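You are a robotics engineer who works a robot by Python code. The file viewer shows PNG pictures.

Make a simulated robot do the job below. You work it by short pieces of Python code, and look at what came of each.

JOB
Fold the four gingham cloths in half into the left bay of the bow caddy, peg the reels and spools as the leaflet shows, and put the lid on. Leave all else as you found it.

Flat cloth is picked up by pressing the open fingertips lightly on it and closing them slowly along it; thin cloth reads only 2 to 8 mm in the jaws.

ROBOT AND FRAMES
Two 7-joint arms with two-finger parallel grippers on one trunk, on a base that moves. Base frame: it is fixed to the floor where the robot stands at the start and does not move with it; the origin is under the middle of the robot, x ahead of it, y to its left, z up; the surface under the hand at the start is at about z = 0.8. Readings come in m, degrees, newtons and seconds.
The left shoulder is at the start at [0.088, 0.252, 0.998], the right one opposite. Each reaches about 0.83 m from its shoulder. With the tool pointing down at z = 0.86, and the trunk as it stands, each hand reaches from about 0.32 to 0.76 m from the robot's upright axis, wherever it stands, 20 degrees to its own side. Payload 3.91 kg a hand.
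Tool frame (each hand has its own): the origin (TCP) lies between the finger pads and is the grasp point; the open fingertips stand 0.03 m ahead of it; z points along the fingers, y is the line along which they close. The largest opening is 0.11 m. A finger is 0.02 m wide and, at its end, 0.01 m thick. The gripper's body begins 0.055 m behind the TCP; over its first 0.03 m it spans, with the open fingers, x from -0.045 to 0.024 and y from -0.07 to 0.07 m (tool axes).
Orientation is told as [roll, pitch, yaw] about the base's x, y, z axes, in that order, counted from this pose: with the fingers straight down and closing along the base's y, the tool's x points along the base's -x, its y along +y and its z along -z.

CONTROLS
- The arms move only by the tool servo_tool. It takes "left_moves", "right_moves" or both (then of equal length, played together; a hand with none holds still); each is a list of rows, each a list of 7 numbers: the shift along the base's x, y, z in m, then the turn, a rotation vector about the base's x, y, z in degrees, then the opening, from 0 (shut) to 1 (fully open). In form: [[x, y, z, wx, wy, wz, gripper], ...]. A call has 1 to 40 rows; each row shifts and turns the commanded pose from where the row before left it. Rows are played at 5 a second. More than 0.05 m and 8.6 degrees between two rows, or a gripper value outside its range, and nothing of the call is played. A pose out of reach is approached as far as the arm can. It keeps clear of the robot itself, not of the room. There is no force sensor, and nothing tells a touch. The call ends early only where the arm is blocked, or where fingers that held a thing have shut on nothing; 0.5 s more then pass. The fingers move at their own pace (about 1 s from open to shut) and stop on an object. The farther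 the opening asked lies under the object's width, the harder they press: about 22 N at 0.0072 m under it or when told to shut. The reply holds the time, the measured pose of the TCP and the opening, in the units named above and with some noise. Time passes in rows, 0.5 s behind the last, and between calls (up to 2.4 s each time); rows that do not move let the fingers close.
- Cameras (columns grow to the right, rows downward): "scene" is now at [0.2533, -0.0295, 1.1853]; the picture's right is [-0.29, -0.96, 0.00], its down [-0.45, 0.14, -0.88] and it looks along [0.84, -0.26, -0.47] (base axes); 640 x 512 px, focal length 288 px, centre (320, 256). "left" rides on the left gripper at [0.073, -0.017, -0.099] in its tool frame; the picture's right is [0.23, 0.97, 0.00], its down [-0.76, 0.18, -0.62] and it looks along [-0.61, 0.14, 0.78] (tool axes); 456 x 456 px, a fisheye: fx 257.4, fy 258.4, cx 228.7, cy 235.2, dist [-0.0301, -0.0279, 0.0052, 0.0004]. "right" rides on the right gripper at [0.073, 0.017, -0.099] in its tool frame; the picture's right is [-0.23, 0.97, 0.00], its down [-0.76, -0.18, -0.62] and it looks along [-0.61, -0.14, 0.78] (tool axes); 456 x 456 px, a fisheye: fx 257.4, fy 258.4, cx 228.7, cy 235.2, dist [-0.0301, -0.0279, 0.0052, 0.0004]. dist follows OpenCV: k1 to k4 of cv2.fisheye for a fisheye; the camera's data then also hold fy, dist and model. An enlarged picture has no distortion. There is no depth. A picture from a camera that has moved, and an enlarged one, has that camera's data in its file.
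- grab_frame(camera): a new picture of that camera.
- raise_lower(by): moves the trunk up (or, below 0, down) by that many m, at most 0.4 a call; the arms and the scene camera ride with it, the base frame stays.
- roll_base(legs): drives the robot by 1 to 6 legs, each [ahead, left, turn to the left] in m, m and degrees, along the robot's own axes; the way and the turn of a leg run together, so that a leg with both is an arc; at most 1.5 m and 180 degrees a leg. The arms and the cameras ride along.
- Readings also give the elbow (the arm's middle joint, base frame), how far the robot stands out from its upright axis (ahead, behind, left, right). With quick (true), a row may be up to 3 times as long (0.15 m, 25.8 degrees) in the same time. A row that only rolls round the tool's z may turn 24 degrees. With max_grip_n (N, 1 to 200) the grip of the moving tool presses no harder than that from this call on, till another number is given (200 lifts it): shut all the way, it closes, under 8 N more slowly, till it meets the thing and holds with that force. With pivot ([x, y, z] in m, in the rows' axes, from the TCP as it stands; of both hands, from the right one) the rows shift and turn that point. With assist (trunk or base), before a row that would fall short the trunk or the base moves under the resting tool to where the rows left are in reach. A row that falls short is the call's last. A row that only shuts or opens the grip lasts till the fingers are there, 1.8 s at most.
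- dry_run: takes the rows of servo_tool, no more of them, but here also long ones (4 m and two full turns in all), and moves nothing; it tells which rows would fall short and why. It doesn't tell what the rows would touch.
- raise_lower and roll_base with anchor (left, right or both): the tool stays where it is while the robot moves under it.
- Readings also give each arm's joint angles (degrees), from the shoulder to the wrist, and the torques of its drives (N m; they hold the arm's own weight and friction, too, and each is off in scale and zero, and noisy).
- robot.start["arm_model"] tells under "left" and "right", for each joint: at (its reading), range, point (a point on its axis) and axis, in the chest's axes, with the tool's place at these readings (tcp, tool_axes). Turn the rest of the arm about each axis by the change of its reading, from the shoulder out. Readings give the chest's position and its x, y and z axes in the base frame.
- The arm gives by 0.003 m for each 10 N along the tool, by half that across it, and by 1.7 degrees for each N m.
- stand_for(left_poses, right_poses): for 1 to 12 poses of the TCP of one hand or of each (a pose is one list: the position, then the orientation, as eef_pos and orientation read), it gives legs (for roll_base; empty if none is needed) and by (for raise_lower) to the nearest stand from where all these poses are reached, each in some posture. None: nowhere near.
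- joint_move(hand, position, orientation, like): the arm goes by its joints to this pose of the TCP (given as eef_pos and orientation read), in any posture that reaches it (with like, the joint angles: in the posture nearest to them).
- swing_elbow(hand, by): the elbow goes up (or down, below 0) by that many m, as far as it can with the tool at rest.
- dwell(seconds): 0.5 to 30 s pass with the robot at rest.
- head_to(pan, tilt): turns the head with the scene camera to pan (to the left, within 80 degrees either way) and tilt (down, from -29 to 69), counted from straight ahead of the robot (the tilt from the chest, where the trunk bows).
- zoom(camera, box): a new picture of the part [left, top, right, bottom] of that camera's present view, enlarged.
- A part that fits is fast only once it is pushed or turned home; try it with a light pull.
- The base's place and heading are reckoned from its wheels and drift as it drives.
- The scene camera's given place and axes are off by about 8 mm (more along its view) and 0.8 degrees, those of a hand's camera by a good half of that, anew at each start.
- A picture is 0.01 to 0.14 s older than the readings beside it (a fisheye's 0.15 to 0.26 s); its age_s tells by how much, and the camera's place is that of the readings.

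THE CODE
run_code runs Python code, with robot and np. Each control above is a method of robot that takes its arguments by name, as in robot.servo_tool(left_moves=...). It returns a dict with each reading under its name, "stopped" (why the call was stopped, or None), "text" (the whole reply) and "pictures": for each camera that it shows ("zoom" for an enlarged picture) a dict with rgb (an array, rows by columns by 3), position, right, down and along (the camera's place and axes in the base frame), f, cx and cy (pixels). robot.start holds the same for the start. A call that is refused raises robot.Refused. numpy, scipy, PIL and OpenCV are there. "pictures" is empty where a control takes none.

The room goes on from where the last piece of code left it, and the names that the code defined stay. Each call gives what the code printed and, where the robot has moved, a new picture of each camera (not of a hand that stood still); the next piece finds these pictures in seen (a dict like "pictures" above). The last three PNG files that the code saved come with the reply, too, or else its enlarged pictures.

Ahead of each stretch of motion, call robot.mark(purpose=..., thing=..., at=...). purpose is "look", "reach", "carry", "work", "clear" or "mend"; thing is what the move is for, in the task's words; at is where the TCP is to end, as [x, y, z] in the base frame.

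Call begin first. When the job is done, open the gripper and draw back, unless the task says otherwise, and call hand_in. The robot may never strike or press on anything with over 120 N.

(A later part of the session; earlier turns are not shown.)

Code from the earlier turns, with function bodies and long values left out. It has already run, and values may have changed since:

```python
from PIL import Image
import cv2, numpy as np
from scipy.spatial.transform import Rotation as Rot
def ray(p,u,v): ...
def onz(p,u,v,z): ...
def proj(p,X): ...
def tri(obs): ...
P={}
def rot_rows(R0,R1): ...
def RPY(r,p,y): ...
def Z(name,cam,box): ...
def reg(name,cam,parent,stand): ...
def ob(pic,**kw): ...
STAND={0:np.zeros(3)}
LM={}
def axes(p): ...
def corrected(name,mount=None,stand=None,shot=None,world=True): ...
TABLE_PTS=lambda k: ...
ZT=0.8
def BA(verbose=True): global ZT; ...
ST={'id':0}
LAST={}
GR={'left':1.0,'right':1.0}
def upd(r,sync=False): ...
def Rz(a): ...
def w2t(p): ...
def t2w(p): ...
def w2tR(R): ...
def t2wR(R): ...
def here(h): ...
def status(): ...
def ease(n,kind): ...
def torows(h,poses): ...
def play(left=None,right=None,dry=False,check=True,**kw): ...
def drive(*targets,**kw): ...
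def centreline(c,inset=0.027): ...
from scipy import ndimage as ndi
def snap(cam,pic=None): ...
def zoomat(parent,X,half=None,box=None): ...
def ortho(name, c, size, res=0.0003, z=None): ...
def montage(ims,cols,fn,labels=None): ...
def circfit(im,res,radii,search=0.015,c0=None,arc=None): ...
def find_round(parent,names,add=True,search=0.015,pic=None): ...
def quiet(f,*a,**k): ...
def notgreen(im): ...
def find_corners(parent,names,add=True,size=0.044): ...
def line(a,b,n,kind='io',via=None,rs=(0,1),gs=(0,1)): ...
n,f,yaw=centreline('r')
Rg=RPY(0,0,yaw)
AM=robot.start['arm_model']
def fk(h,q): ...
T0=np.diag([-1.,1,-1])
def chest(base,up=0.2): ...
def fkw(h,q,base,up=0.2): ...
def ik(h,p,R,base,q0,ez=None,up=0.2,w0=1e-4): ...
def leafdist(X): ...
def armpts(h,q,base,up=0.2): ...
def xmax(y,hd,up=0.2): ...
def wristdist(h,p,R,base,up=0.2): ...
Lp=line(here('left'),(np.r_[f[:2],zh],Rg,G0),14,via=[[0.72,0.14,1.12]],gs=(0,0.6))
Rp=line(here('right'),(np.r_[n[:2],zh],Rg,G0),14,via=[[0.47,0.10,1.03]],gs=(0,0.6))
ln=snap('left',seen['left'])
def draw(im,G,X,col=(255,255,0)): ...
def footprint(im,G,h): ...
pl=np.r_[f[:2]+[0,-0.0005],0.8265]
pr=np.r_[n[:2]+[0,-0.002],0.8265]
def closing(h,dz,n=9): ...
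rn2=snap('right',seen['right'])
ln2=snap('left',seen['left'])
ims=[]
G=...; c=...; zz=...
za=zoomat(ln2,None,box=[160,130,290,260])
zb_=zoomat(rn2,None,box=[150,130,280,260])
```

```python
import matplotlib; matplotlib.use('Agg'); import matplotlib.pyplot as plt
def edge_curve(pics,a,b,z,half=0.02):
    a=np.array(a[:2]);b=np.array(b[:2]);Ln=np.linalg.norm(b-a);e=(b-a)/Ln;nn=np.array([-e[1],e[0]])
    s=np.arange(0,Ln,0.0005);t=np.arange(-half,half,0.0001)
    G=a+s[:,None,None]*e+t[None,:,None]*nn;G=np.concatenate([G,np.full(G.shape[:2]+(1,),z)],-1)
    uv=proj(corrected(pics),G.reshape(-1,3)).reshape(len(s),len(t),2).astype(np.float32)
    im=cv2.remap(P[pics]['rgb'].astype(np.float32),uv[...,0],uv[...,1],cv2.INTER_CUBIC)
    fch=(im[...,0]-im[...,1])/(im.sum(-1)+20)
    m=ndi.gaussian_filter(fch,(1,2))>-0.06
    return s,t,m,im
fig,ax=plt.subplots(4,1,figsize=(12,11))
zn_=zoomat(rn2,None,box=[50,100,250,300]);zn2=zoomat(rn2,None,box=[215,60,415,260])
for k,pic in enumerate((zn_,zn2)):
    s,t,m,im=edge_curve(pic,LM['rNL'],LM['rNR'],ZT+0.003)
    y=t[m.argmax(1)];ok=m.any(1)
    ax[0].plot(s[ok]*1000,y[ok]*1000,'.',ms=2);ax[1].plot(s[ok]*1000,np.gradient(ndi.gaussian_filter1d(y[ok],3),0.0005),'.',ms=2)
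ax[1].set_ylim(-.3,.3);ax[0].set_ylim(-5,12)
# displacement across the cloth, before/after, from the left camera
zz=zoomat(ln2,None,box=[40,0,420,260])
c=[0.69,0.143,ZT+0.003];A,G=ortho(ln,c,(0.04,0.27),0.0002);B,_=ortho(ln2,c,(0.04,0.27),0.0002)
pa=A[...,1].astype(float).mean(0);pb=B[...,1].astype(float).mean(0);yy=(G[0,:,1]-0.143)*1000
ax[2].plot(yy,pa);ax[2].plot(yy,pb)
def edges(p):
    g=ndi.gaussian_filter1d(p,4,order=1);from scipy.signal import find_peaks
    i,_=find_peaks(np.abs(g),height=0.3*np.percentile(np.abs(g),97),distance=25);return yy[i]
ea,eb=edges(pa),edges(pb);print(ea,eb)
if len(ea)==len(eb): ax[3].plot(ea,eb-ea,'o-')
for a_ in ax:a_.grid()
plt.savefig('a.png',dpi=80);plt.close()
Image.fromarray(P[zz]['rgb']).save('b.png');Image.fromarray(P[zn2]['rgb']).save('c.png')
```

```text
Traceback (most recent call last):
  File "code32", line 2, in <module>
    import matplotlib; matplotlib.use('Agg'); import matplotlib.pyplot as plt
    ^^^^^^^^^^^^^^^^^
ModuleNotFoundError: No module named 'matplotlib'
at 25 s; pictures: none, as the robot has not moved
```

```python
def plot(series,xl,yl,W=1000,H=230):
    im=np.full((H,W,3),255,np.uint8);cols=[(200,0,0),(0,0,200),(0,150,0),(150,0,150)]
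    for x in np.arange(np.ceil(xl[0]/25)*25,xl[1],25):
        u=int((x-xl[0])/(xl[1]-xl[0])*W);cv2.line(im,(u,0),(u,H),(215,215,215));cv2.putText(im,'%d'%x,(u,H-3),0,0.4,(0,0,0))
    for k,(x,y) in enumerate(series):
        for a,b in zip(x,y):
            if np.isfinite(b): cv2.circle(im,(int((a-xl[0])/(xl[1]-xl[0])*W),int(np.clip(H-(b-yl[0])/(yl[1]-yl[0])*H,-5,H+5))),1 if len(x)>50 else 3,cols[k%4],-1)
    return im
def edge_curve(pics,a,b,z,half=0.02):
    a=np.array(a[:2]);b=np.array(b[:2]);Ln=np.linalg.norm(b-a);e=(b-a)/Ln;nn=np.array([-e[1],e[0]])
    s=np.arange(0,Ln,0.0005);t=np.arange(-half,half,0.00005)
    G=a+s[:,None,None]*e+t[None,:,None]*nn;G=np.concatenate([G,np.full(G.shape[:2]+(1,),z)],-1)
    uv=proj(corrected(pics),G.reshape(-1,3)).reshape(len(s),len(t),2).astype(np.float32)
    im=cv2.remap(P[pics]['rgb'].astype(np.float32),uv[...,0],uv[...,1],cv2.INTER_CUBIC)
    fch=(im[...,0]-im[...,1])/(im.sum(-1)+20)
    m=(ndi.gaussian_filter(fch,(1,3))>-0.06)&(ndi.minimum_filter(im.sum(-1),21)>30)
    return s,t,m,im
zn_=zoomat(rn2,None,box=[55,115,215,275]);zn2=zoomat(rn2,None,box=[190,100,330,240])
S1=[];S2=[]
for k,pic in enumerate((zn_,zn2,rn2)):
    s,t,m,im=edge_curve(pic,LM['rNL'],LM['rNR'],ZT+0.003)
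    y=t[m.argmax(1)];ok=m.any(1)
    S1.append((s[ok]*1000,y[ok]*1000+k));S2.append((s[ok]*1000,np.gradient(ndi.gaussian_filter1d(y[ok],5),0.0005)))
c=[0.69,0.143,ZT+0.003];A,G=ortho(ln,c,(0.04,0.27),0.0002);B,_=ortho(ln2,c,(0.04,0.27),0.0002)
pa=A[...,1].astype(float).mean(0);pb=B[...,1].astype(float).mean(0);yy=(G[0,:,1]-0.143)*1000
from scipy.signal import find_peaks
def edges(p):
    g=ndi.gaussian_filter1d(p,4,order=1)
    i,_=find_peaks(np.abs(g),height=0.4*np.percentile(np.abs(g),97),distance=25);return yy[i]
ea,eb=edges(pa),edges(pb);print(ea,eb)
D=np.array([eb[np.abs(eb-x).argmin()]-x for x in ea])
montage([plot(S1,(0,250),(-5,12)),plot(S2[:2],(0,250),(-.3,.3)),plot([(yy,pa),(yy,pb)],(-135,135),(0,200)),plot([(ea,D)],(-135,135),(-8,8))],1,'a.png')
Image.fromarray(P[zn2]['rgb']).save('c.png')
```

```text
[ 118.6  109.6   94.2   85.2   69.6   60.8   43.4   34.2   19.    10.    -5.   -14.   -29.4  -38.4  -54.6  -63.4  -78.4  -87.2 -102.  -110.8 -125.2] [ 115.4  106.6   91.4   82.8   67.2   58.6   41.4   32.2   17.8    9.6   -4.2  -12.4  -26.6  -35.2  -51.   -59.4  -74.4  -83.2  -98.2 -107.2 -121.6]
at 25 s; pictures: a.png, c.png
```

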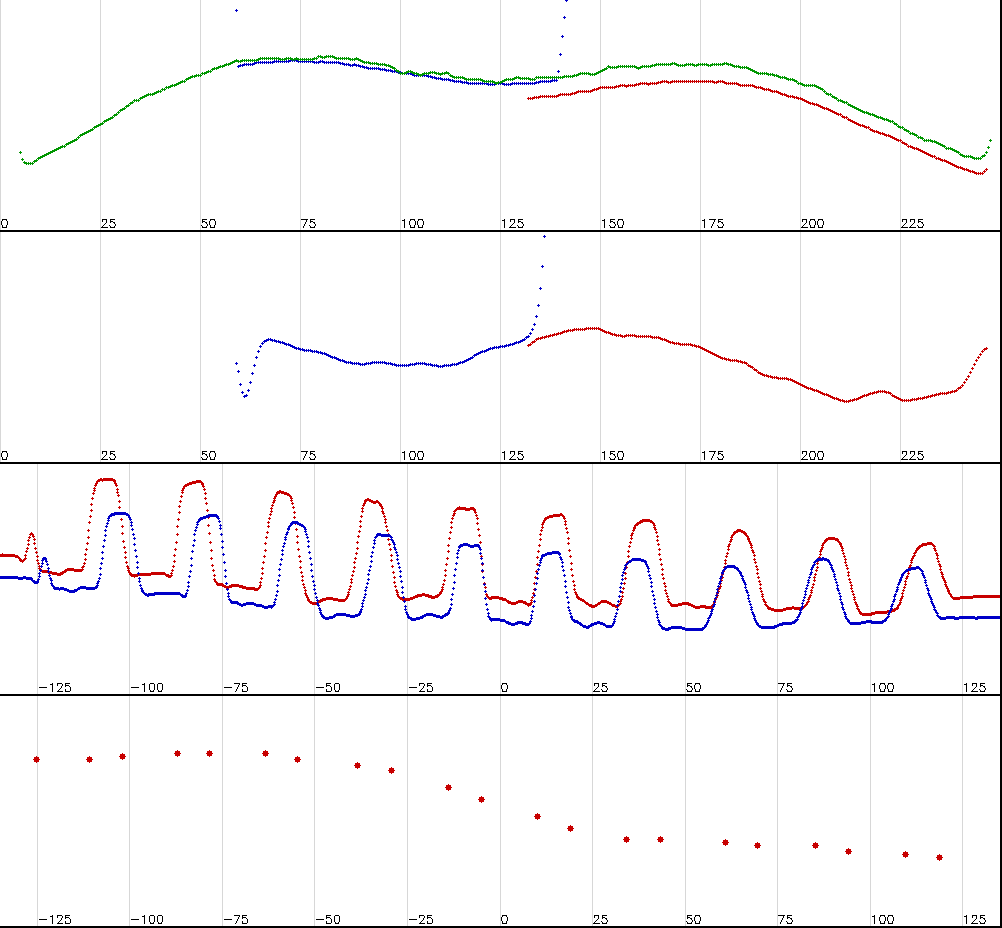

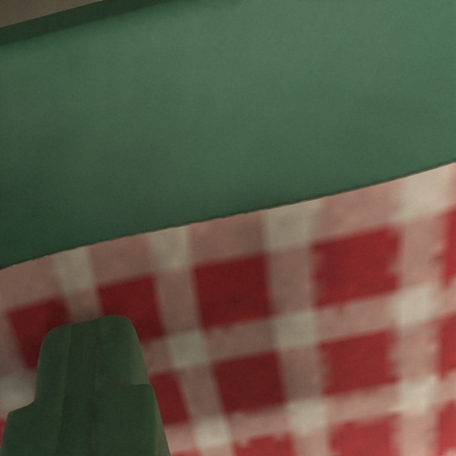

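```python
robot.mark(purpose='mend',thing='pinch the red gingham cloth again, with a wider span',at=[float(x) for x in w2t(np.r_[f[:2],0.829])])
ZC={'left':0.8313,'right':0.8304}
def repinch(h,xy,g):
    p=np.r_[xy,ZC[h]]
    return [(p+[0,0,0.008],Rg,0),(p+[0,0,0.014],Rg,0.1),(p+[0,0,0.015],Rg,0.5),(p+[0,0,0.015],Rg,g),(p+[0,0,0.014],Rg,g),(p+[0,0,0.012],Rg,g),(p+[0,0,0.007],Rg,g),(p+[0,0,0.002],Rg,g),(p+[0,0,-0.002],Rg,g),(p+[0,0,-0.002],Rg,g)]+[(p+[0,0,-0.002],Rg,g-(i+1)*0.045) for i in range(6)]
r=play(repinch('left',pl[:2],0.1/0.11),repinch('right',pr[:2],0.1/0.11));status()
```

```text
left w [0.7348 0.1395 0.8313] ori [-0.2, -0.5, -4.7] err [ 0.0005 -0.001   0.002 ] wid 0.0694 elbow [0.5329 0.3539 1.1181] 
   q [95.0, 24.9, -97.3, 60.7, -95.4, 71.6, -131.5] tq [17.57, 0.24, 6.11, 1.83, 0.28, -0.17, 0.03]
right w [0.5353 0.1542 0.8305] ori [0.2, 0.1, -4.5] err [0.0003 0.001  0.0021] wid 0.0698 elbow [ 0.3847 -0.1091  1.077 ] 
   q [86.2, -18.0, -94.9, 60.0, 69.6, -81.2, 69.4] tq [16.43, -4.05, 5.97, 1.23, -0.02, -0.56, 0.12]
t 29.8 base [0.101, 0.091, -15.8] chest [0.1248, 0.0838, 1.2072]
at 30 s; pictures: scene, right, left
```

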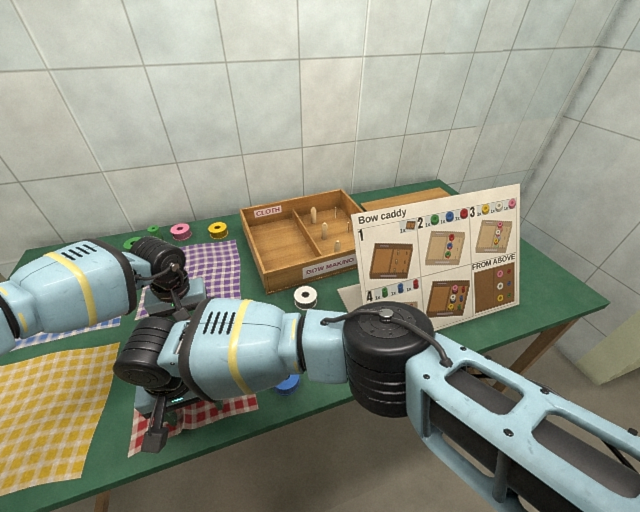

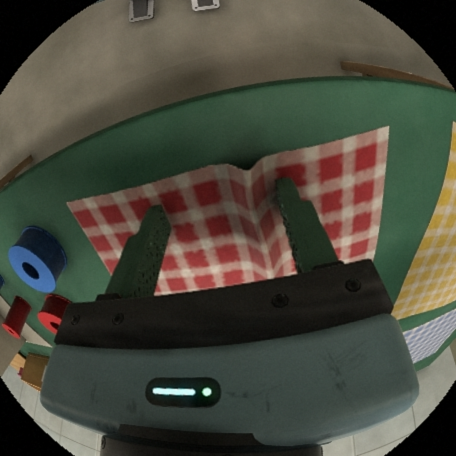

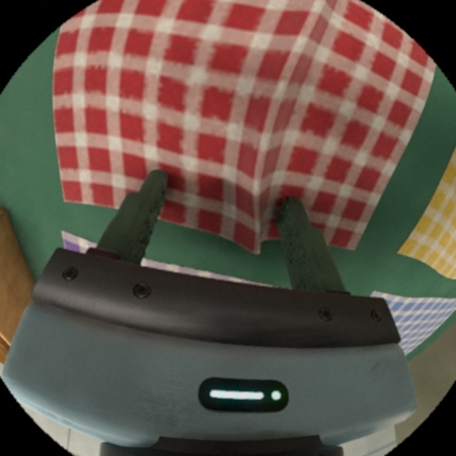

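```python
rn3=snap('right',seen['right']);ln3=snap('left',seen['left'])
za=zoomat(ln3,None,box=[170,100,360,290]);zb_=zoomat(rn3,None,box=[180,120,330,270]);zc_=zoomat(ln3,None,box=[190,0,400,210])
montage([cv2.resize(cv2.convertScaleAbs(P[k]['rgb'],alpha=1.5),None,fx=1.3,fy=1.3) for k in(za,zb_,zc_)],3,'b.png')
ims=[]
for h,par,c in(('left',ln3,f),('right',rn3,n)):
    im,G=ortho(par,[c[0]-(0.04 if h=='left' else 0),c[1],ZT+0.003],(0.2 if h=='left' else 0.12,0.32),0.0004);im=cv2.convertScaleAbs(im,alpha=1.3);footprint(im,G,h)
    n2,f2,_=centreline('r',0);draw(im,G,[n2,f2]);draw(im,G,[LM['r'+k] for k in('NL','NR','FR','FL')]);ims.append(im)
montage(ims,1,'a.png')
```

```text
at 30 s; pictures: b.png, a.png
```

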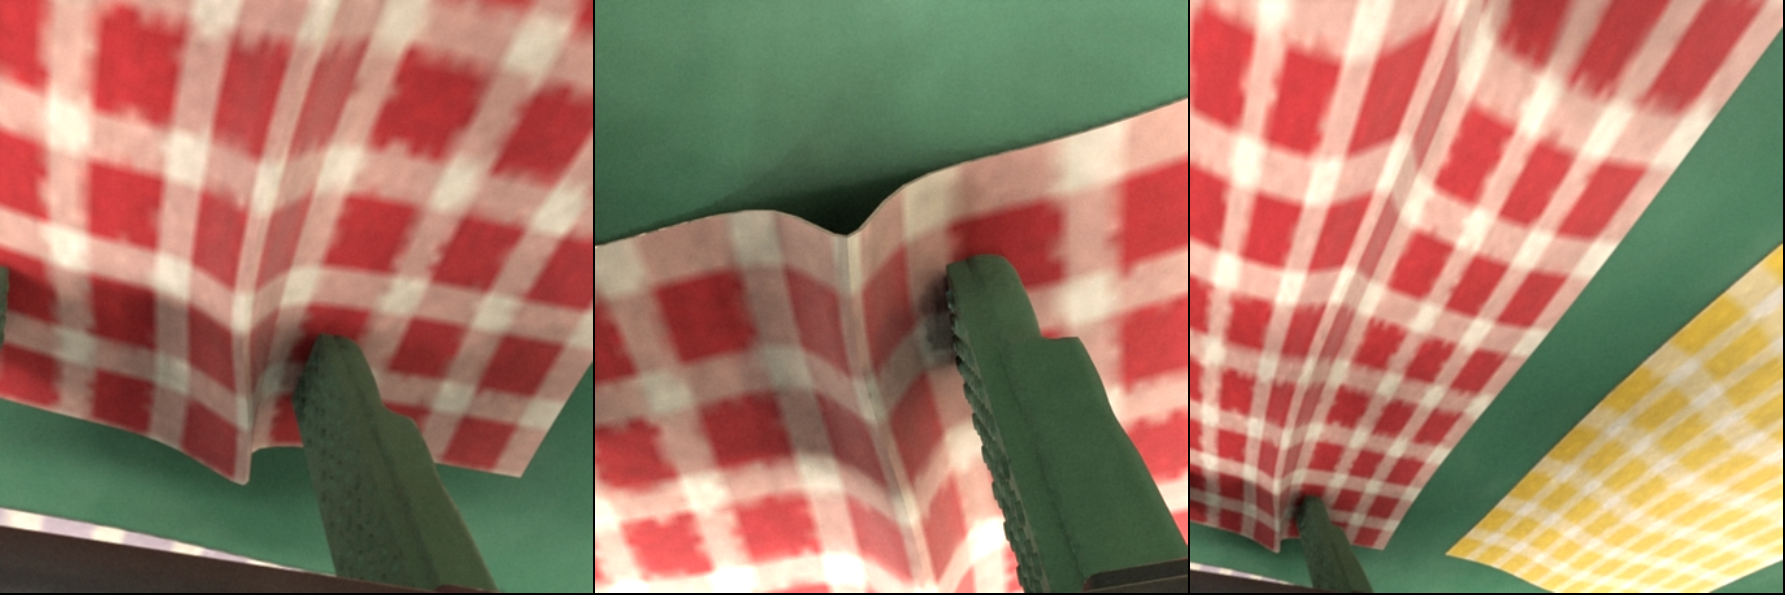

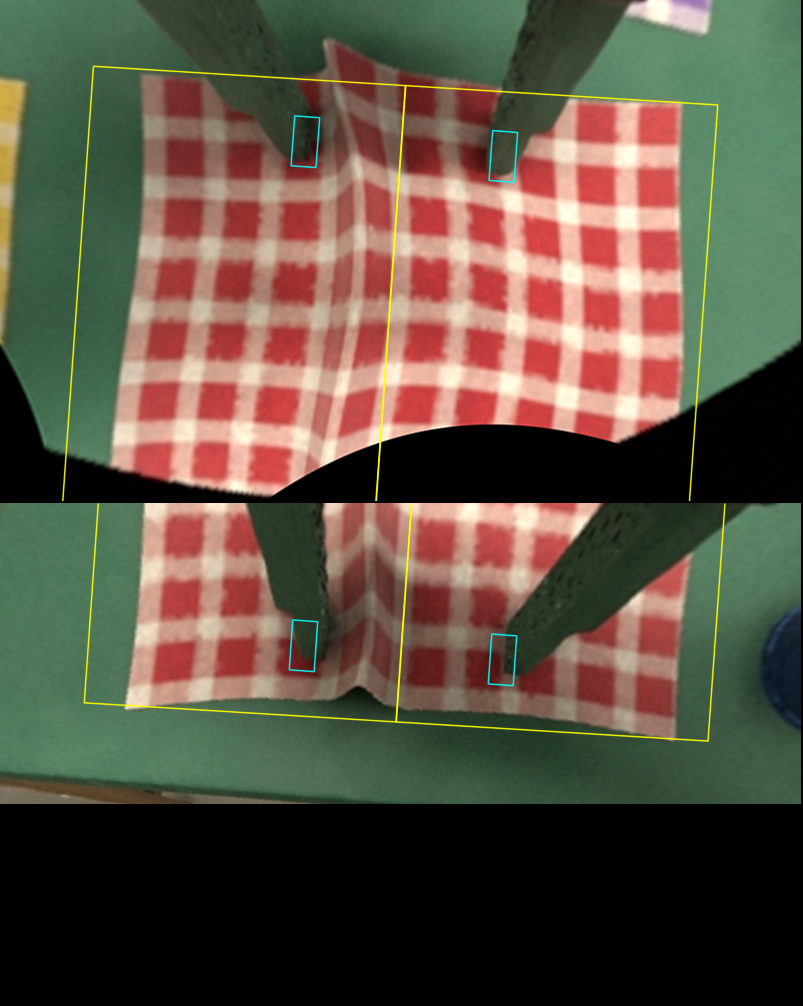

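```python
robot.mark(purpose='work',thing='pinch the red gingham cloth along its centre line',at=[float(x) for x in w2t(np.r_[f[:2],0.829])])
r=play(closing('left',0.0,13),closing('right',0.0,13),check=False);status()
```

```text
left w [0.7346 0.1396 0.8313] ori [-0.4, -0.2, -4.7] err [ 0.0003 -0.0009  0.002 ] wid 0.0028 elbow [0.5329 0.3539 1.1181] 
   q [95.0, 24.9, -97.2, 60.5, -95.1, 71.6, -131.8] tq [18.11, 0.67, 6.24, 0.58, -0.01, -0.39, 0.03]
right w [0.5348 0.1544 0.8305] ori [0.2, 0.2, -4.6] err [-0.0002  0.0012  0.0021] wid 0.0053 elbow [ 0.3847 -0.1093  1.076 ] 
   q [86.1, -18.0, -94.7, 59.9, 69.6, -81.4, 69.3] tq [18.13, -3.91, 6.67, 0.63, -0.15, -0.75, 0.13]
t 40.1 base [0.101, 0.091, -15.8] chest [0.1246, 0.084, 1.2072]
at 40 s; pictures: scene, right, left
```

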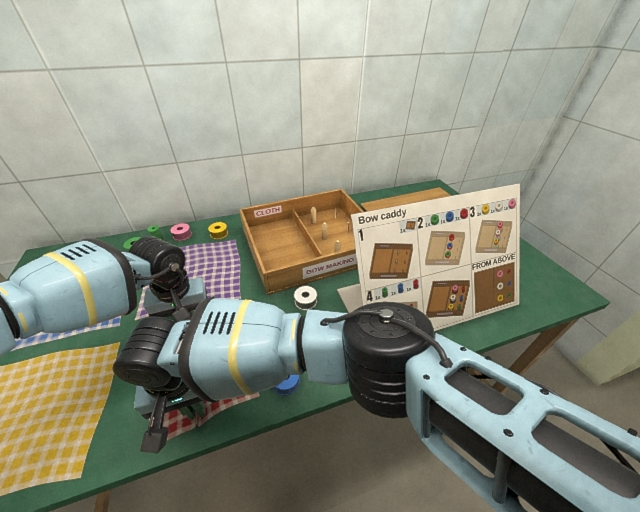

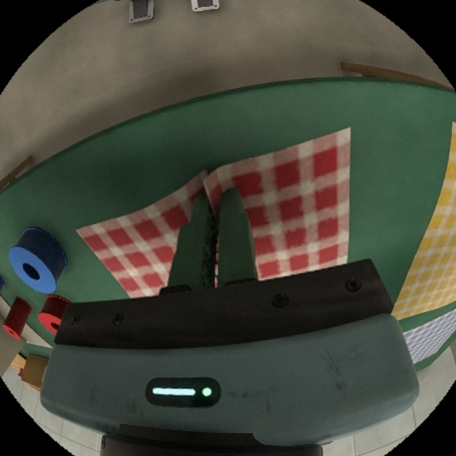

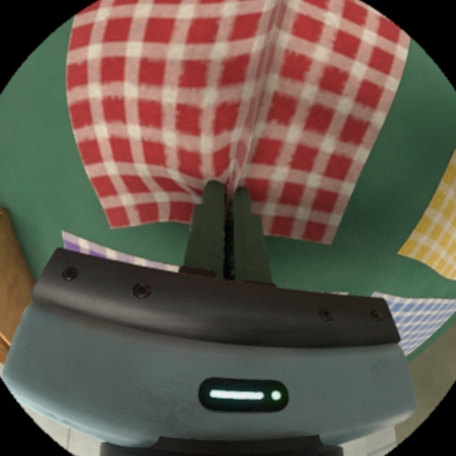

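```python
def handviews(fn='b.png',box=(130,110,320,300),ortho_c=None):
    a=snap('left',seen.get('left'));b=snap('right',seen.get('right'))
    za=zoomat(a,None,box=list(box));zb_=zoomat(b,None,box=list(box))
    montage([cv2.resize(cv2.convertScaleAbs(P[k]['rgb'],alpha=1.5),None,fx=1.5,fy=1.5) for k in(za,zb_)],2,fn);return a,b
ln4,rn4=handviews()
ims=[]
for h,par,c in(('left',ln4,f),('right',rn4,n)):
    im,G=ortho(par,[c[0]-(0.03 if h=='left' else 0),c[1],ZT+0.003],(0.16,0.32),0.0004);im=cv2.convertScaleAbs(im,alpha=1.3);footprint(im,G,h)
    n2,f2,_=centreline('r',0);draw(im,G,[n2,f2]);draw(im,G,[LM['r'+k] for k in('NL','NR','FR','FL')]);ims.append(im)
montage(ims,1,'a.png')
```

```text
at 40 s; pictures: b.png, a.png
```

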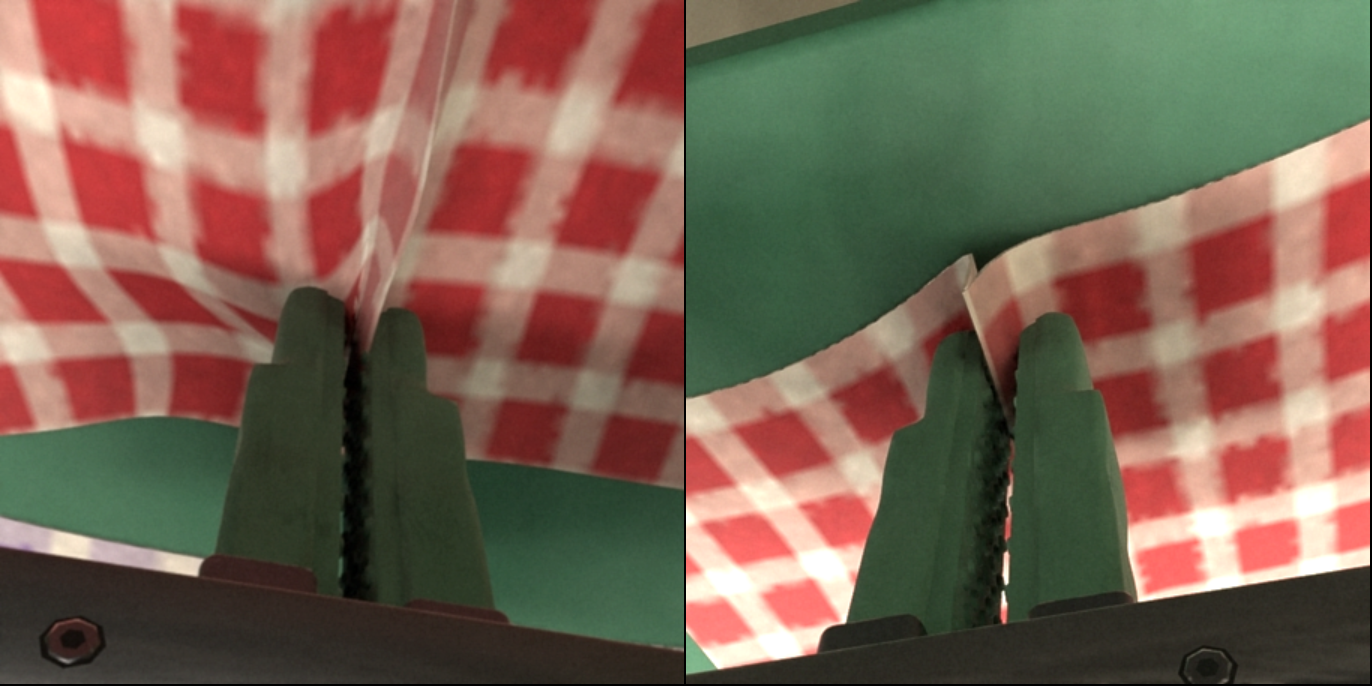

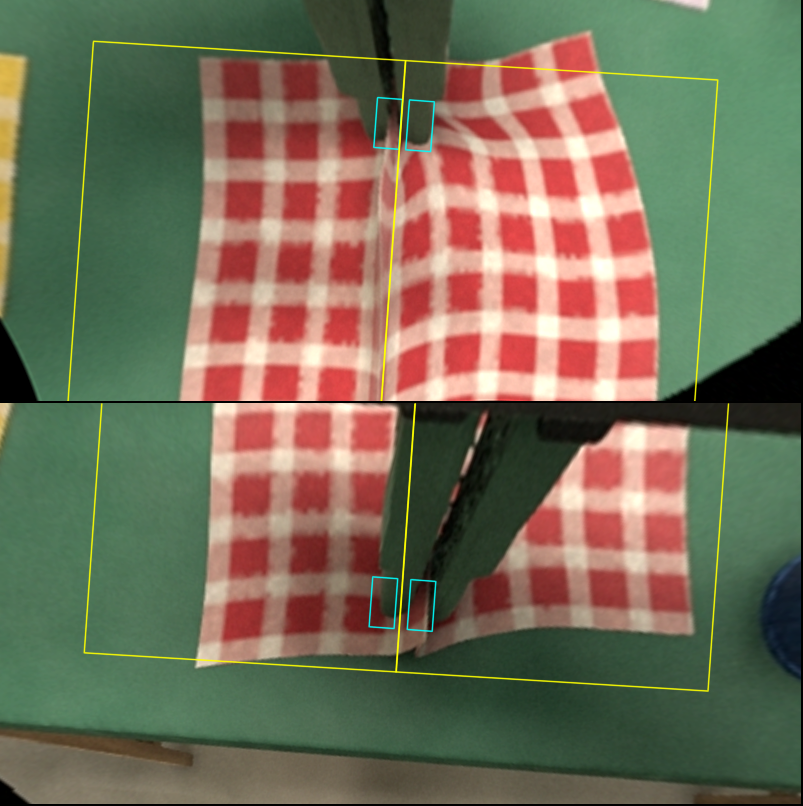

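```python
def jac(h,q,base,up=0.2):
    p0,R0,_=fkw(h,q,base,up);J=np.zeros((6,7))
    for i in range(7):
        d=np.zeros(7);d[i]=0.01;p,R,_=fkw(h,q+d,base,up);J[:3,i]=(p-p0)/0.01;J[3:,i]=Rot.from_matrix(R@R0.T).as_rotvec()/0.01
    return J,p0,R0
def follow(h,q,poses,base,up=0.2):
    q=np.array(q,float);out=[];rg=np.array(AM[h]['range'])
    for p,R,*_ in poses:
        for it in range(4):
            J,p0,R0=jac(h,q,base,up);e=np.r_[p-p0,Rot.from_matrix(R.as_matrix()@T0@R0.T).as_rotvec()]
            dq=np.linalg.pinv(J,1e-6)@e;lock=(q+dq<rg[:,0])|(q+dq>rg[:,1])
            if lock.any(): J[:,lock]=0;dq=np.linalg.pinv(J,1e-6)@e
            q=q+np.clip(dq,-10,10)
        out.append(q.copy())
    return out
b1=(0.1027,0.092,-15.36)
print(np.round(follow('right',[126.1,42.3,-92.4,122.3,105.0,-90.9,68.3],Rp,b1)[-1],1),'was [91.3 -16.9 -93.1 65.2 73.4 -84.7 71.9]')
print(np.round(follow('left',[122.2,16.7,-73.7,81.5,-80.2,111.1,-111.7],Lp,b1)[-1],1),'was [99.4 27.2 -97.0 65.6 -93.7 75.9 -129.5]')
def tippose(x,y,ztip,tilt,pitch=0,yaw=-1.4):
    R=Rz(np.radians(yaw))*RPY(tilt,pitch,0);return np.array([x,y,ztip])+R.apply([0,0,0.03]),R
for tilt in(0,12):
 for hd in(-8,-12):
  for yb in(-0.13,-0.16,-0.19,-0.22):
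    base=(xmax(yb,hd),yb,hd);pC,RC=tippose(1.011,-0.182,0.82,tilt)
    s=f'tilt {tilt} hd {hd} yb {yb} xb {base[0]:.3f} | L {wristdist("left",pC,RC,base):.3f} lean8 {wristdist("left",*tippose(1.011,-0.182,0.82,tilt,-8),base):.3f} |'
    pB,RB=tippose(0.812,-0.045,0.925,tilt);pC,RC=tippose(0.812,-0.177,0.82,tilt)
    for ez in(1.22,1.27):
        q,e,el=ik('right',pB,RB,base,np.array([100,-10,-100,70,90,-70,60.]),ez)
        qs=follow('right',q,line((pB,RB,0),(pC,RC,0),5),base);el2=fkw('right',qs[-1],base)[2][3]
        s+=f' e{e:.3f} j2 {q[1]:.0f} ez {el[2]:.2f}->{el2[2]:.2f} leaf {min(leafdist(armpts("right",x,base)) for x in [q]+qs):.3f};'
    print(s)
```

```text
[ 101.7  -19.2 -107.    64.7   89.4  -73.9   73.7] was [91.3 -16.9 -93.1 65.2 73.4 -84.7 71.9]
[  93.5   27.7  -85.8   65.9 -101.6   81.2 -130.1] was [99.4 27.2 -97.0 65.6 -93.7 75.9 -129.5]
tilt 0 hd -8 yb -0.13 xb 0.388 | L 0.640 lean8 0.614 | e0.000 j2 -12 ez 1.22->1.18 leaf 0.118; e0.000 j2 -16 ez 1.27->1.24 leaf 0.126;
tilt 0 hd -8 yb -0.16 xb 0.386 | L 0.629 lean8 0.603 | e0.000 j2 -18 ez 1.22->1.18 leaf 0.119; e0.000 j2 -23 ez 1.27->1.25 leaf 0.125;
tilt 0 hd -8 yb -0.19 xb 0.383 | L 0.619 lean8 0.592 | e0.001 j2 -23 ez 1.20->1.16 leaf 0.109; e0.003 j2 -23 ez 1.21->1.17 leaf 0.116;
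tilt 0 hd -8 yb -0.22 xb 0.380 | L 0.611 lean8 0.584 | e0.019 j2 -23 ez 1.16->1.11 leaf 0.070; e0.020 j2 -23 ez 1.17->1.12 leaf 0.077;
tilt 0 hd -12 yb -0.13 xb 0.376 | L 0.633 lean8 0.608 | e0.000 j2 -18 ez 1.22->1.18 leaf 0.105; e0.000 j2 -23 ez 1.27->1.24 leaf 0.116;
tilt 0 hd -12 yb -0.16 xb 0.373 | L 0.622 lean8 0.596 | e0.002 j2 -23 ez 1.20->1.16 leaf 0.095; e0.003 j2 -23 ez 1.21->1.17 leaf 0.101;
tilt 0 hd -12 yb -0.19 xb 0.371 | L 0.613 lean8 0.586 | e0.019 j2 -23 ez 1.16->1.11 leaf 0.062; e0.019 j2 -23 ez 1.17->1.12 leaf 0.069;
tilt 0 hd -12 yb -0.22 xb 0.368 | L 0.605 lean8 0.577 | e0.040 j2 -23 ez 1.16->1.11 leaf 0.057; e0.040 j2 -23 ez 1.16->1.11 leaf 0.061;
tilt 12 hd -8 yb -0.13 xb 0.388 | L 0.662 lean8 0.638 | e0.000 j2 -4 ez 1.22->1.17 leaf 0.114; e0.000 j2 -8 ez 1.27->1.23 leaf 0.125;
tilt 12 hd -8 yb -0.16 xb 0.386 | L 0.650 lean8 0.625 | e0.000 j2 -10 ez 1.22->1.18 leaf 0.117; e0.000 j2 -14 ez 1.27->1.24 leaf 0.127;
tilt 12 hd -8 yb -0.19 xb 0.383 | L 0.638 lean8 0.613 | e0.000 j2 -16 ez 1.22->1.18 leaf 0.119; e0.000 j2 -20 ez 1.27->1.24 leaf 0.126;
tilt 12 hd -8 yb -0.22 xb 0.380 | L 0.628 lean8 0.602 | e0.000 j2 -22 ez 1.22->1.19 leaf 0.120; e0.001 j2 -23 ez 1.24->1.21 leaf 0.123;
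tilt 12 hd -12 yb -0.13 xb 0.376 | L 0.656 lean8 0.631 | e0.000 j2 -10 ez 1.22->1.17 leaf 0.101; e0.000 j2 -14 ez 1.27->1.23 leaf 0.116;
tilt 12 hd -12 yb -0.16 xb 0.373 | L 0.643 lean8 0.618 | e0.000 j2 -16 ez 1.22->1.18 leaf 0.104; e0.000 j2 -21 ez 1.27->1.24 leaf 0.116;
tilt 12 hd -12 yb -0.19 xb 0.371 | L 0.632 lean8 0.606 | e0.000 j2 -22 ez 1.22->1.18 leaf 0.106; e0.001 j2 -23 ez 1.24->1.20 leaf 0.111;
tilt 12 hd -12 yb -0.22 xb 0.368 | L 0.622 lean8 0.596 | e0.010 j2 -23 ez 1.17->1.12 leaf 0.065; e0.010 j2 -23 ez 1.18->1.13 leaf 0.077;
at 40 s; pictures: none, as the robot has not moved
```

```python
def swivel(h,q,base=(0,0,0),up=0.2):
    p,R,pts=fkw(h,q,base,up);S,E,W=pts[1],pts[3],pts[5];a=(W-S)/np.linalg.norm(W-S);e=E-S-((E-S)@a)*a
    u=np.array([0,0,1.])-a[2]*a;u/=np.linalg.norm(u);v=np.cross(a,u)*(1 if h=='right' else -1)
    return np.degrees(np.arctan2(e@v,e@u)),np.linalg.norm(e)
QR=[[126.1,42.3,-92.4,122.3,105,-90.9,68.3],[91.3,-16.9,-93.1,65.2,73.4,-84.7,71.9],[86.6,-17.6,-95.5,60.7,70.2,-80.6,69.9]]
QL=[[122.2,16.7,-73.7,81.5,-80.2,111.1,-111.7],[99.4,27.2,-97.0,65.6,-93.7,75.9,-129.5],[95.0,24.8,-97.5,60.3,-95.0,71.6,-131.8]]
for h,Q in(('right',QR),('left',QL)):
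    for q in Q:
        q=np.array(q);J,_,_=jac(h,q,b1);nv=np.linalg.svd(J)[2][-1];nv*=np.sign(swivel(h,q-nv)[0]-swivel(h,q)[0])
        rg=np.array(AM[h]['range']);x=(q-rg.mean(1))/((rg[:,1]-rg[:,0])/2)
        print(h,np.round(swivel(h,q),3),'null(up)',np.round(nv,2),'x',np.round(x,2))
    p,R,_=fkw(h,Q[2],b1);print(' minnorm 2->3',np.round(follow(h,Q[1],[(p,Rot.from_matrix(R@T0.T))],b1)[0],1))
print(swivel('left',[152.1,21.4,-89.8,92.0,-65.2,98.6,-107.7],up=0),swivel('right',[16.3,134.1,37.2,99.4,132.6,-92.1,32.2],up=0),swivel('right',[-6.0,139.7,36.3,90.0,134.1,-90.2,26.9]))
```

```text
right [84.265  0.265] null(up) [ 0.57 -0.02 -0.65  0.    0.21  0.44 -0.12] x [ 0.63 -0.23 -0.63  0.69  0.64 -0.79  0.4 ]
right [101.172   0.147] null(up) [ 0.41 -0.02 -0.53  0.    0.61  0.4   0.12] x [ 0.33 -0.93 -0.63 -0.11  0.45 -0.74  0.42]
right [102.471   0.136] null(up) [ 0.39 -0.04 -0.55  0.    0.62  0.37  0.14] x [ 0.29 -0.94 -0.65 -0.17  0.43 -0.7   0.41]
 minnorm 2->3 [ 87.1 -17.6 -96.2  60.7  70.9 -80.2  70.1]
left [97.925  0.186] null(up) [ 0.42  0.12 -0.63 -0.    0.46 -0.44 -0.08] x [ 0.59 -0.53 -0.5   0.12 -0.49  0.97 -0.65]
left [84.747  0.148] null(up) [ 0.36 -0.04 -0.7  -0.    0.51 -0.35  0.02] x [ 0.4  -0.41 -0.66 -0.1  -0.57  0.66 -0.75]
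left [84.452  0.135] null(up) [ 0.34 -0.04 -0.7  -0.    0.53 -0.33  0.03] x [ 0.36 -0.44 -0.66 -0.18 -0.58  0.62 -0.77]
 minnorm 2->3 [  95.1   24.8  -97.8   60.3  -94.8   71.5 -131.8]
(np.float64(79.48325946997882), np.float64(0.2089014504512875)) (np.float64(62.5588815531745), np.float64(0.22404892773969154)) (np.float64(57.08362991740414), np.float64(0.20454471762452428))
at 40 s; pictures: none, as the robot has not moved
```

```python
PLACE=(0.385,-0.145,-8.0)
def basew():
    x,y,h=LAST['robot x, y, heading'];p=t2w([x,y,0]);return (p[0],p[1],h+np.degrees(STAND[ST['id']][2]))
def restand(pose,frm,to):
    d=Rz(np.radians(to[2]-frm[2]));return (d.apply(np.array(pose[0])-[frm[0],frm[1],0])+[to[0],to[1],0],d*pose[1])+tuple(pose[2:])
SP=np.linalg.norm(here('left')[0][:2]-here('right')[0][:2]);print('spacing',SP)
XN=0.812;TILT=10;LEAN=-9
def laypose(h,y,z,g=0.0,tilt=None):
    tilt=TILT if tilt is None else tilt
    if h=='right': return tippose(XN,y,z,tilt)+(g,)
    return tippose(XN+SP+0.003,y-0.005,z,tilt,LEAN)+(g,)
b=basew()
paths={}
for h in('left','right'):
    a=here(h);c=restand(laypose(h,-0.025,0.95),PLACE,b);print(h,c[0],c[1].as_euler('xyz',degrees=True))
    paths[h]=line(a,c,12,'io',via=[a[0]+[0,0,0.07]],rs=(0.3,1))
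reh={h:paths[h]+[restand(p,PLACE,b) for p in line(laypose(h,-0.025,0.95),laypose(h,-0.177,0.82),10)] for h in paths}
print(play(reh['left'],reh['right'],dry=True))
robot.mark(purpose='work',thing='fold the red gingham cloth in half by lifting its centre line',at=[float(x) for x in w2t(paths['left'][-1][0])])
r=play(paths['left'],paths['right']);status()
```

```text
spacing 0.19952227387327776
left [0.7357 0.1214 0.9792] [10.     -9.     -8.7576]
right [0.5401 0.1516 0.9795] [10.      0.     -8.7576]
every row is in reach
left w [0.7358 0.1212 0.9786] ori [10.1, -9.0, -9.3] err [ 0.0001 -0.0002 -0.0006] wid 0.0028 elbow [0.5429 0.355  1.2009] 
   q [110.4, 25.6, -98.2, 75.1, -100.3, 86.1, -122.3] tq [21.75, 0.01, 10.11, 0.19, -0.12, -0.41, 0.01]
right w [0.5409 0.1513 0.9795] ori [9.9, 0.0, -8.9] err [ 0.0008 -0.0003 -0.    ] wid 0.0022 elbow [ 0.406  -0.1593  1.1351] 
   q [96.9, -10.3, -81.6, 77.1, 77.3, -87.7, 79.0] tq [21.67, -3.89, 10.62, 1.8, 0.25, 0.03, 0.21]
t 43.0 base [0.101, 0.091, -15.8] chest [0.1253, 0.0839, 1.2073]
at 43 s; pictures: scene, right, left
```

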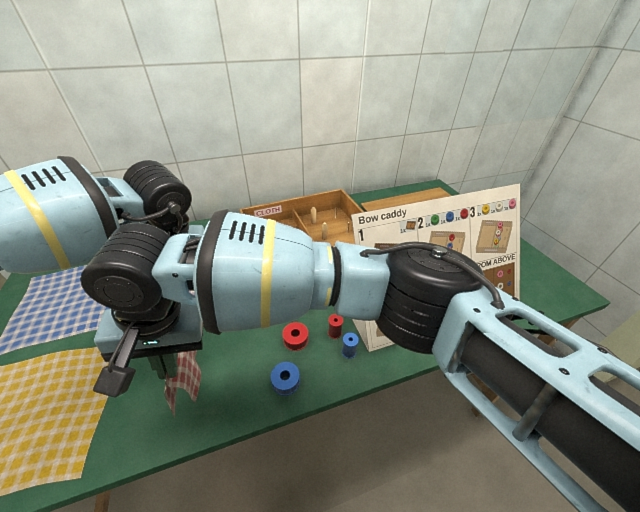

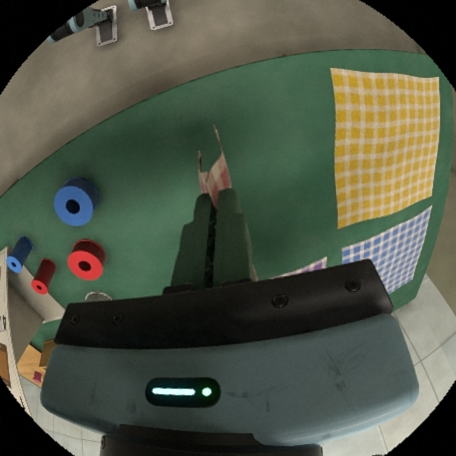

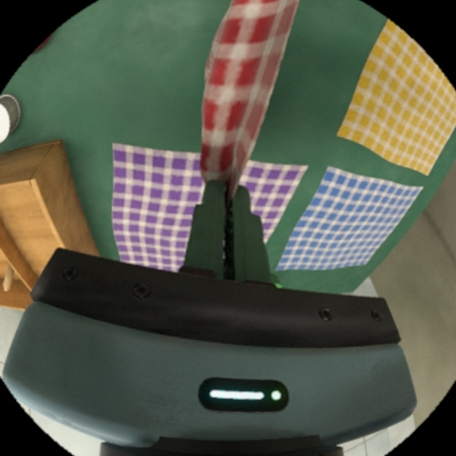

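```python
sn=snap('scene',seen['scene']);rn=snap('right',seen['right']);ln=snap('left',seen['left'])
z1=zoomat(sn,None,box=[115,330,235,426]);z2=zoomat(rn,None,box=[160,110,270,220]);z3=zoomat(ln,None,box=[140,20,330,210])
montage([cv2.convertScaleAbs(P[k]['rgb'],alpha=1.5) for k in(z1,z2,z3)],3,'b.png')
```

```text
at 44 s; pictures: b.png
```

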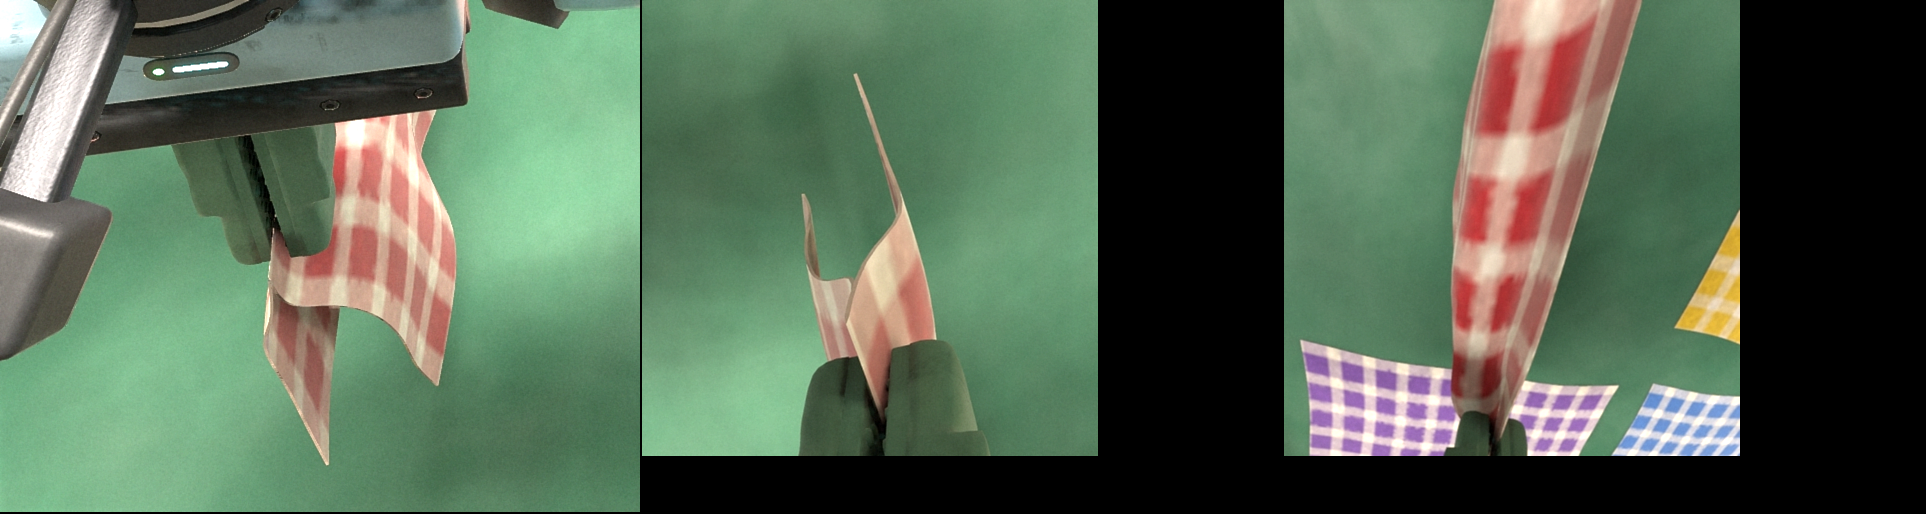

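```python
print('left corner',tri([(corrected(z1),328,465),(corrected(z2),213,74)]))
print('right corner',tri([(corrected(z1),439,385),(corrected(z2),162,195)]))
print('pinch edge',tri([(corrected(z1),272,283),(corrected(z2),205,322)]))
robot.mark(purpose='carry',thing='red gingham cloth to the left bay',at=[1.015,-0.187,0.85])
r=robot.swing_elbow(hand='right',by=0.125);upd(r);status()
print(leafdist(armpts('right',LAST['right_joint angles'],PLACE)),swivel('right',LAST['right_joint angles']))
```

```text
left corner (array([0.5134, 0.1683, 0.8676]), [0.0006, 0.0006])
right corner (array([0.5439, 0.1434, 0.8292]), [0.0002, 0.0002])
pinch edge (array([0.5192, 0.1526, 0.9652]), [0.0011, 0.0011])
left w [0.7358 0.1212 0.9784] ori [10.0, -9.0, -9.3] err [ 0.0001 -0.0002 -0.0008] wid 0.0028 elbow [0.5429 0.355  1.2009] 
   q [110.4, 25.7, -98.2, 75.2, -100.3, 86.1, -122.3] tq [22.05, -0.65, 10.45, -0.65, -0.05, -0.17, -0.06]
right w [0.5407 0.1513 0.9792] ori [9.8, 0.1, -9.0] err [ 0.0006 -0.0003 -0.0003] wid 0.0022 elbow [ 0.4079 -0.1462  1.2571] 
   q [121.7, -12.9, -110.0, 77.1, 109.9, -61.6, 77.5] tq [20.58, 1.94, 10.91, -3.81, 0.17, -0.01, 0.12]
t 46.0 base [0.101, 0.091, -15.8] chest [0.1256, 0.0839, 1.207]
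0.18019341551921844 (np.float64(64.69322060976829), np.float64(0.17557901398458778))
at 46 s; pictures: scene
```

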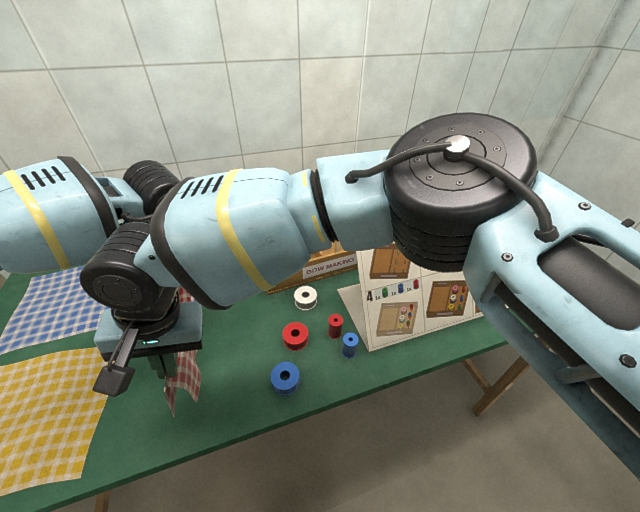

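```python
PLACE=(0.38,-0.145,-8.0)
r=drive(PLACE);status()
```

```text
legs [[ 0.321 -0.176  7.358]] took 3.3999999999999986 -> [0.376, -0.147, -7.7]
left w [ 1.0054 -0.0287  0.978 ] ori [10.0, -8.9, -1.5] err [0. 0. 0.] wid 0.0028 elbow [0.7825 0.1776 1.2009] 
   q [110.4, 25.7, -98.2, 75.2, -100.2, 86.1, -122.4] tq [21.79, -1.16, 10.22, -0.49, -0.12, -0.22, 0.03]
right w [ 0.8081 -0.0252  0.9787] ori [9.8, 0.1, -1.3] err [0. 0. 0.] wid 0.0022 elbow [ 0.7163 -0.3379  1.2569] 
   q [121.6, -12.9, -110.0, 77.1, 109.8, -61.6, 77.5] tq [20.6, 1.63, 10.9, -3.8, 0.38, 0.06, 0.09]
t 49.4 base [0.376, -0.147, -7.7] chest [0.4039, -0.1504, 1.2071]
at 50 s; pictures: scene, right, left
```

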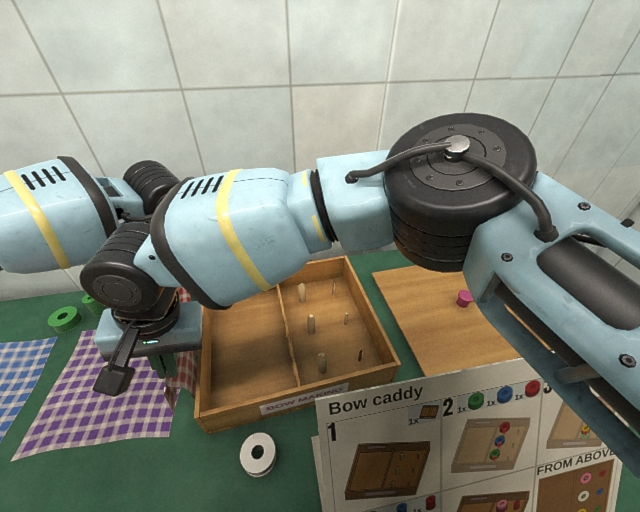

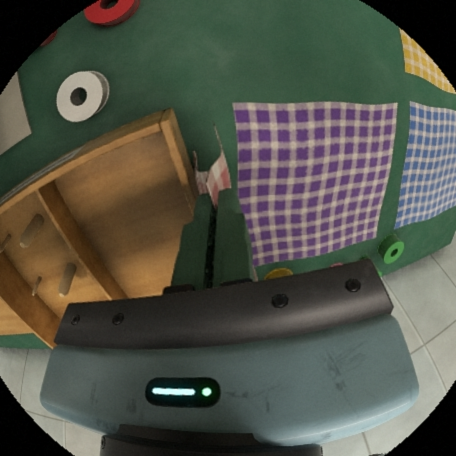

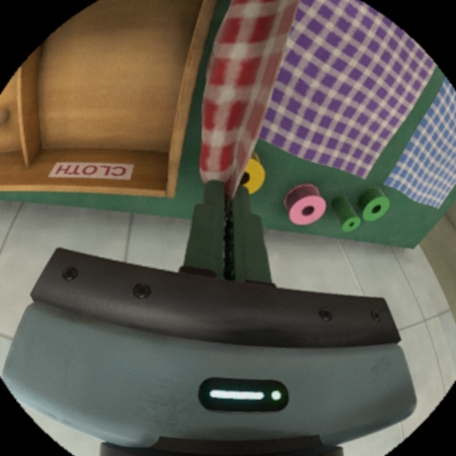

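```python
sn=snap('scene',seen['scene']);rn=snap('right',seen['right']);ln=snap('left',seen['left'])
I=[];L=[]
for par,names in((sn,['Rwhite','Rgreen']),(rn,['Rwhite','Rgreen']),(ln,['Rpink','Sgreen','Rgreen'])):
    a,b=find_round(par,names);I+=a;L+=b
for par,names in((sn,['pNL','pNR','bFR']),(rn,['pNL','pNR','bNR'])):
    a,b=find_corners(par,names);I+=a;L+=b
montage(I,7,'m.png',L)
zA=zoomat(sn,None,box=[180,250,415,438]);zB=zoomat(rn,None,box=[0,100,210,310]);zC=zoomat(ln,None,box=[10,60,200,250])
Image.fromarray(P[zA]['rgb']).save('a.png');montage([cv2.convertScaleAbs(P[k]['rgb'],alpha=1.3) for k in(zB,zC)],2,'b.png')
```

```text
123scene Rwhite off [-0.0011  0.0036] rad [0.0103 0.0281] score 11.08
123scene Rgreen off [-0.0039  0.005 ] rad [0.0103 0.028 ] score 7.31
124right Rwhite off [-0.0031  0.0013] rad [0.0103 0.028 ] score 10.07
124right Rgreen off [-0.0081  0.0012] rad [0.0102 0.0278] score 6.63
125left Rpink off [-0.0017  0.0049] rad [0.0103 0.0282] score 8.44
125left Sgreen off [-0.0027  0.0057] rad [0.005  0.0161] score 6.38
125left Rgreen off [-0.0026  0.0046] rad [0.0102 0.028 ] score 6.45
123scene pNL off [-0.0031  0.0035]
123scene pNR off [-0.002   0.0035]
123scene bFR off [-0.0032  0.0042]
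124right pNL off [-0.0049  0.0023]
124right pNR off [-0.0038  0.0017]
124right bNR off [-0.0044  0.0012]
at 51 s; pictures: m.png, a.png, b.png
```

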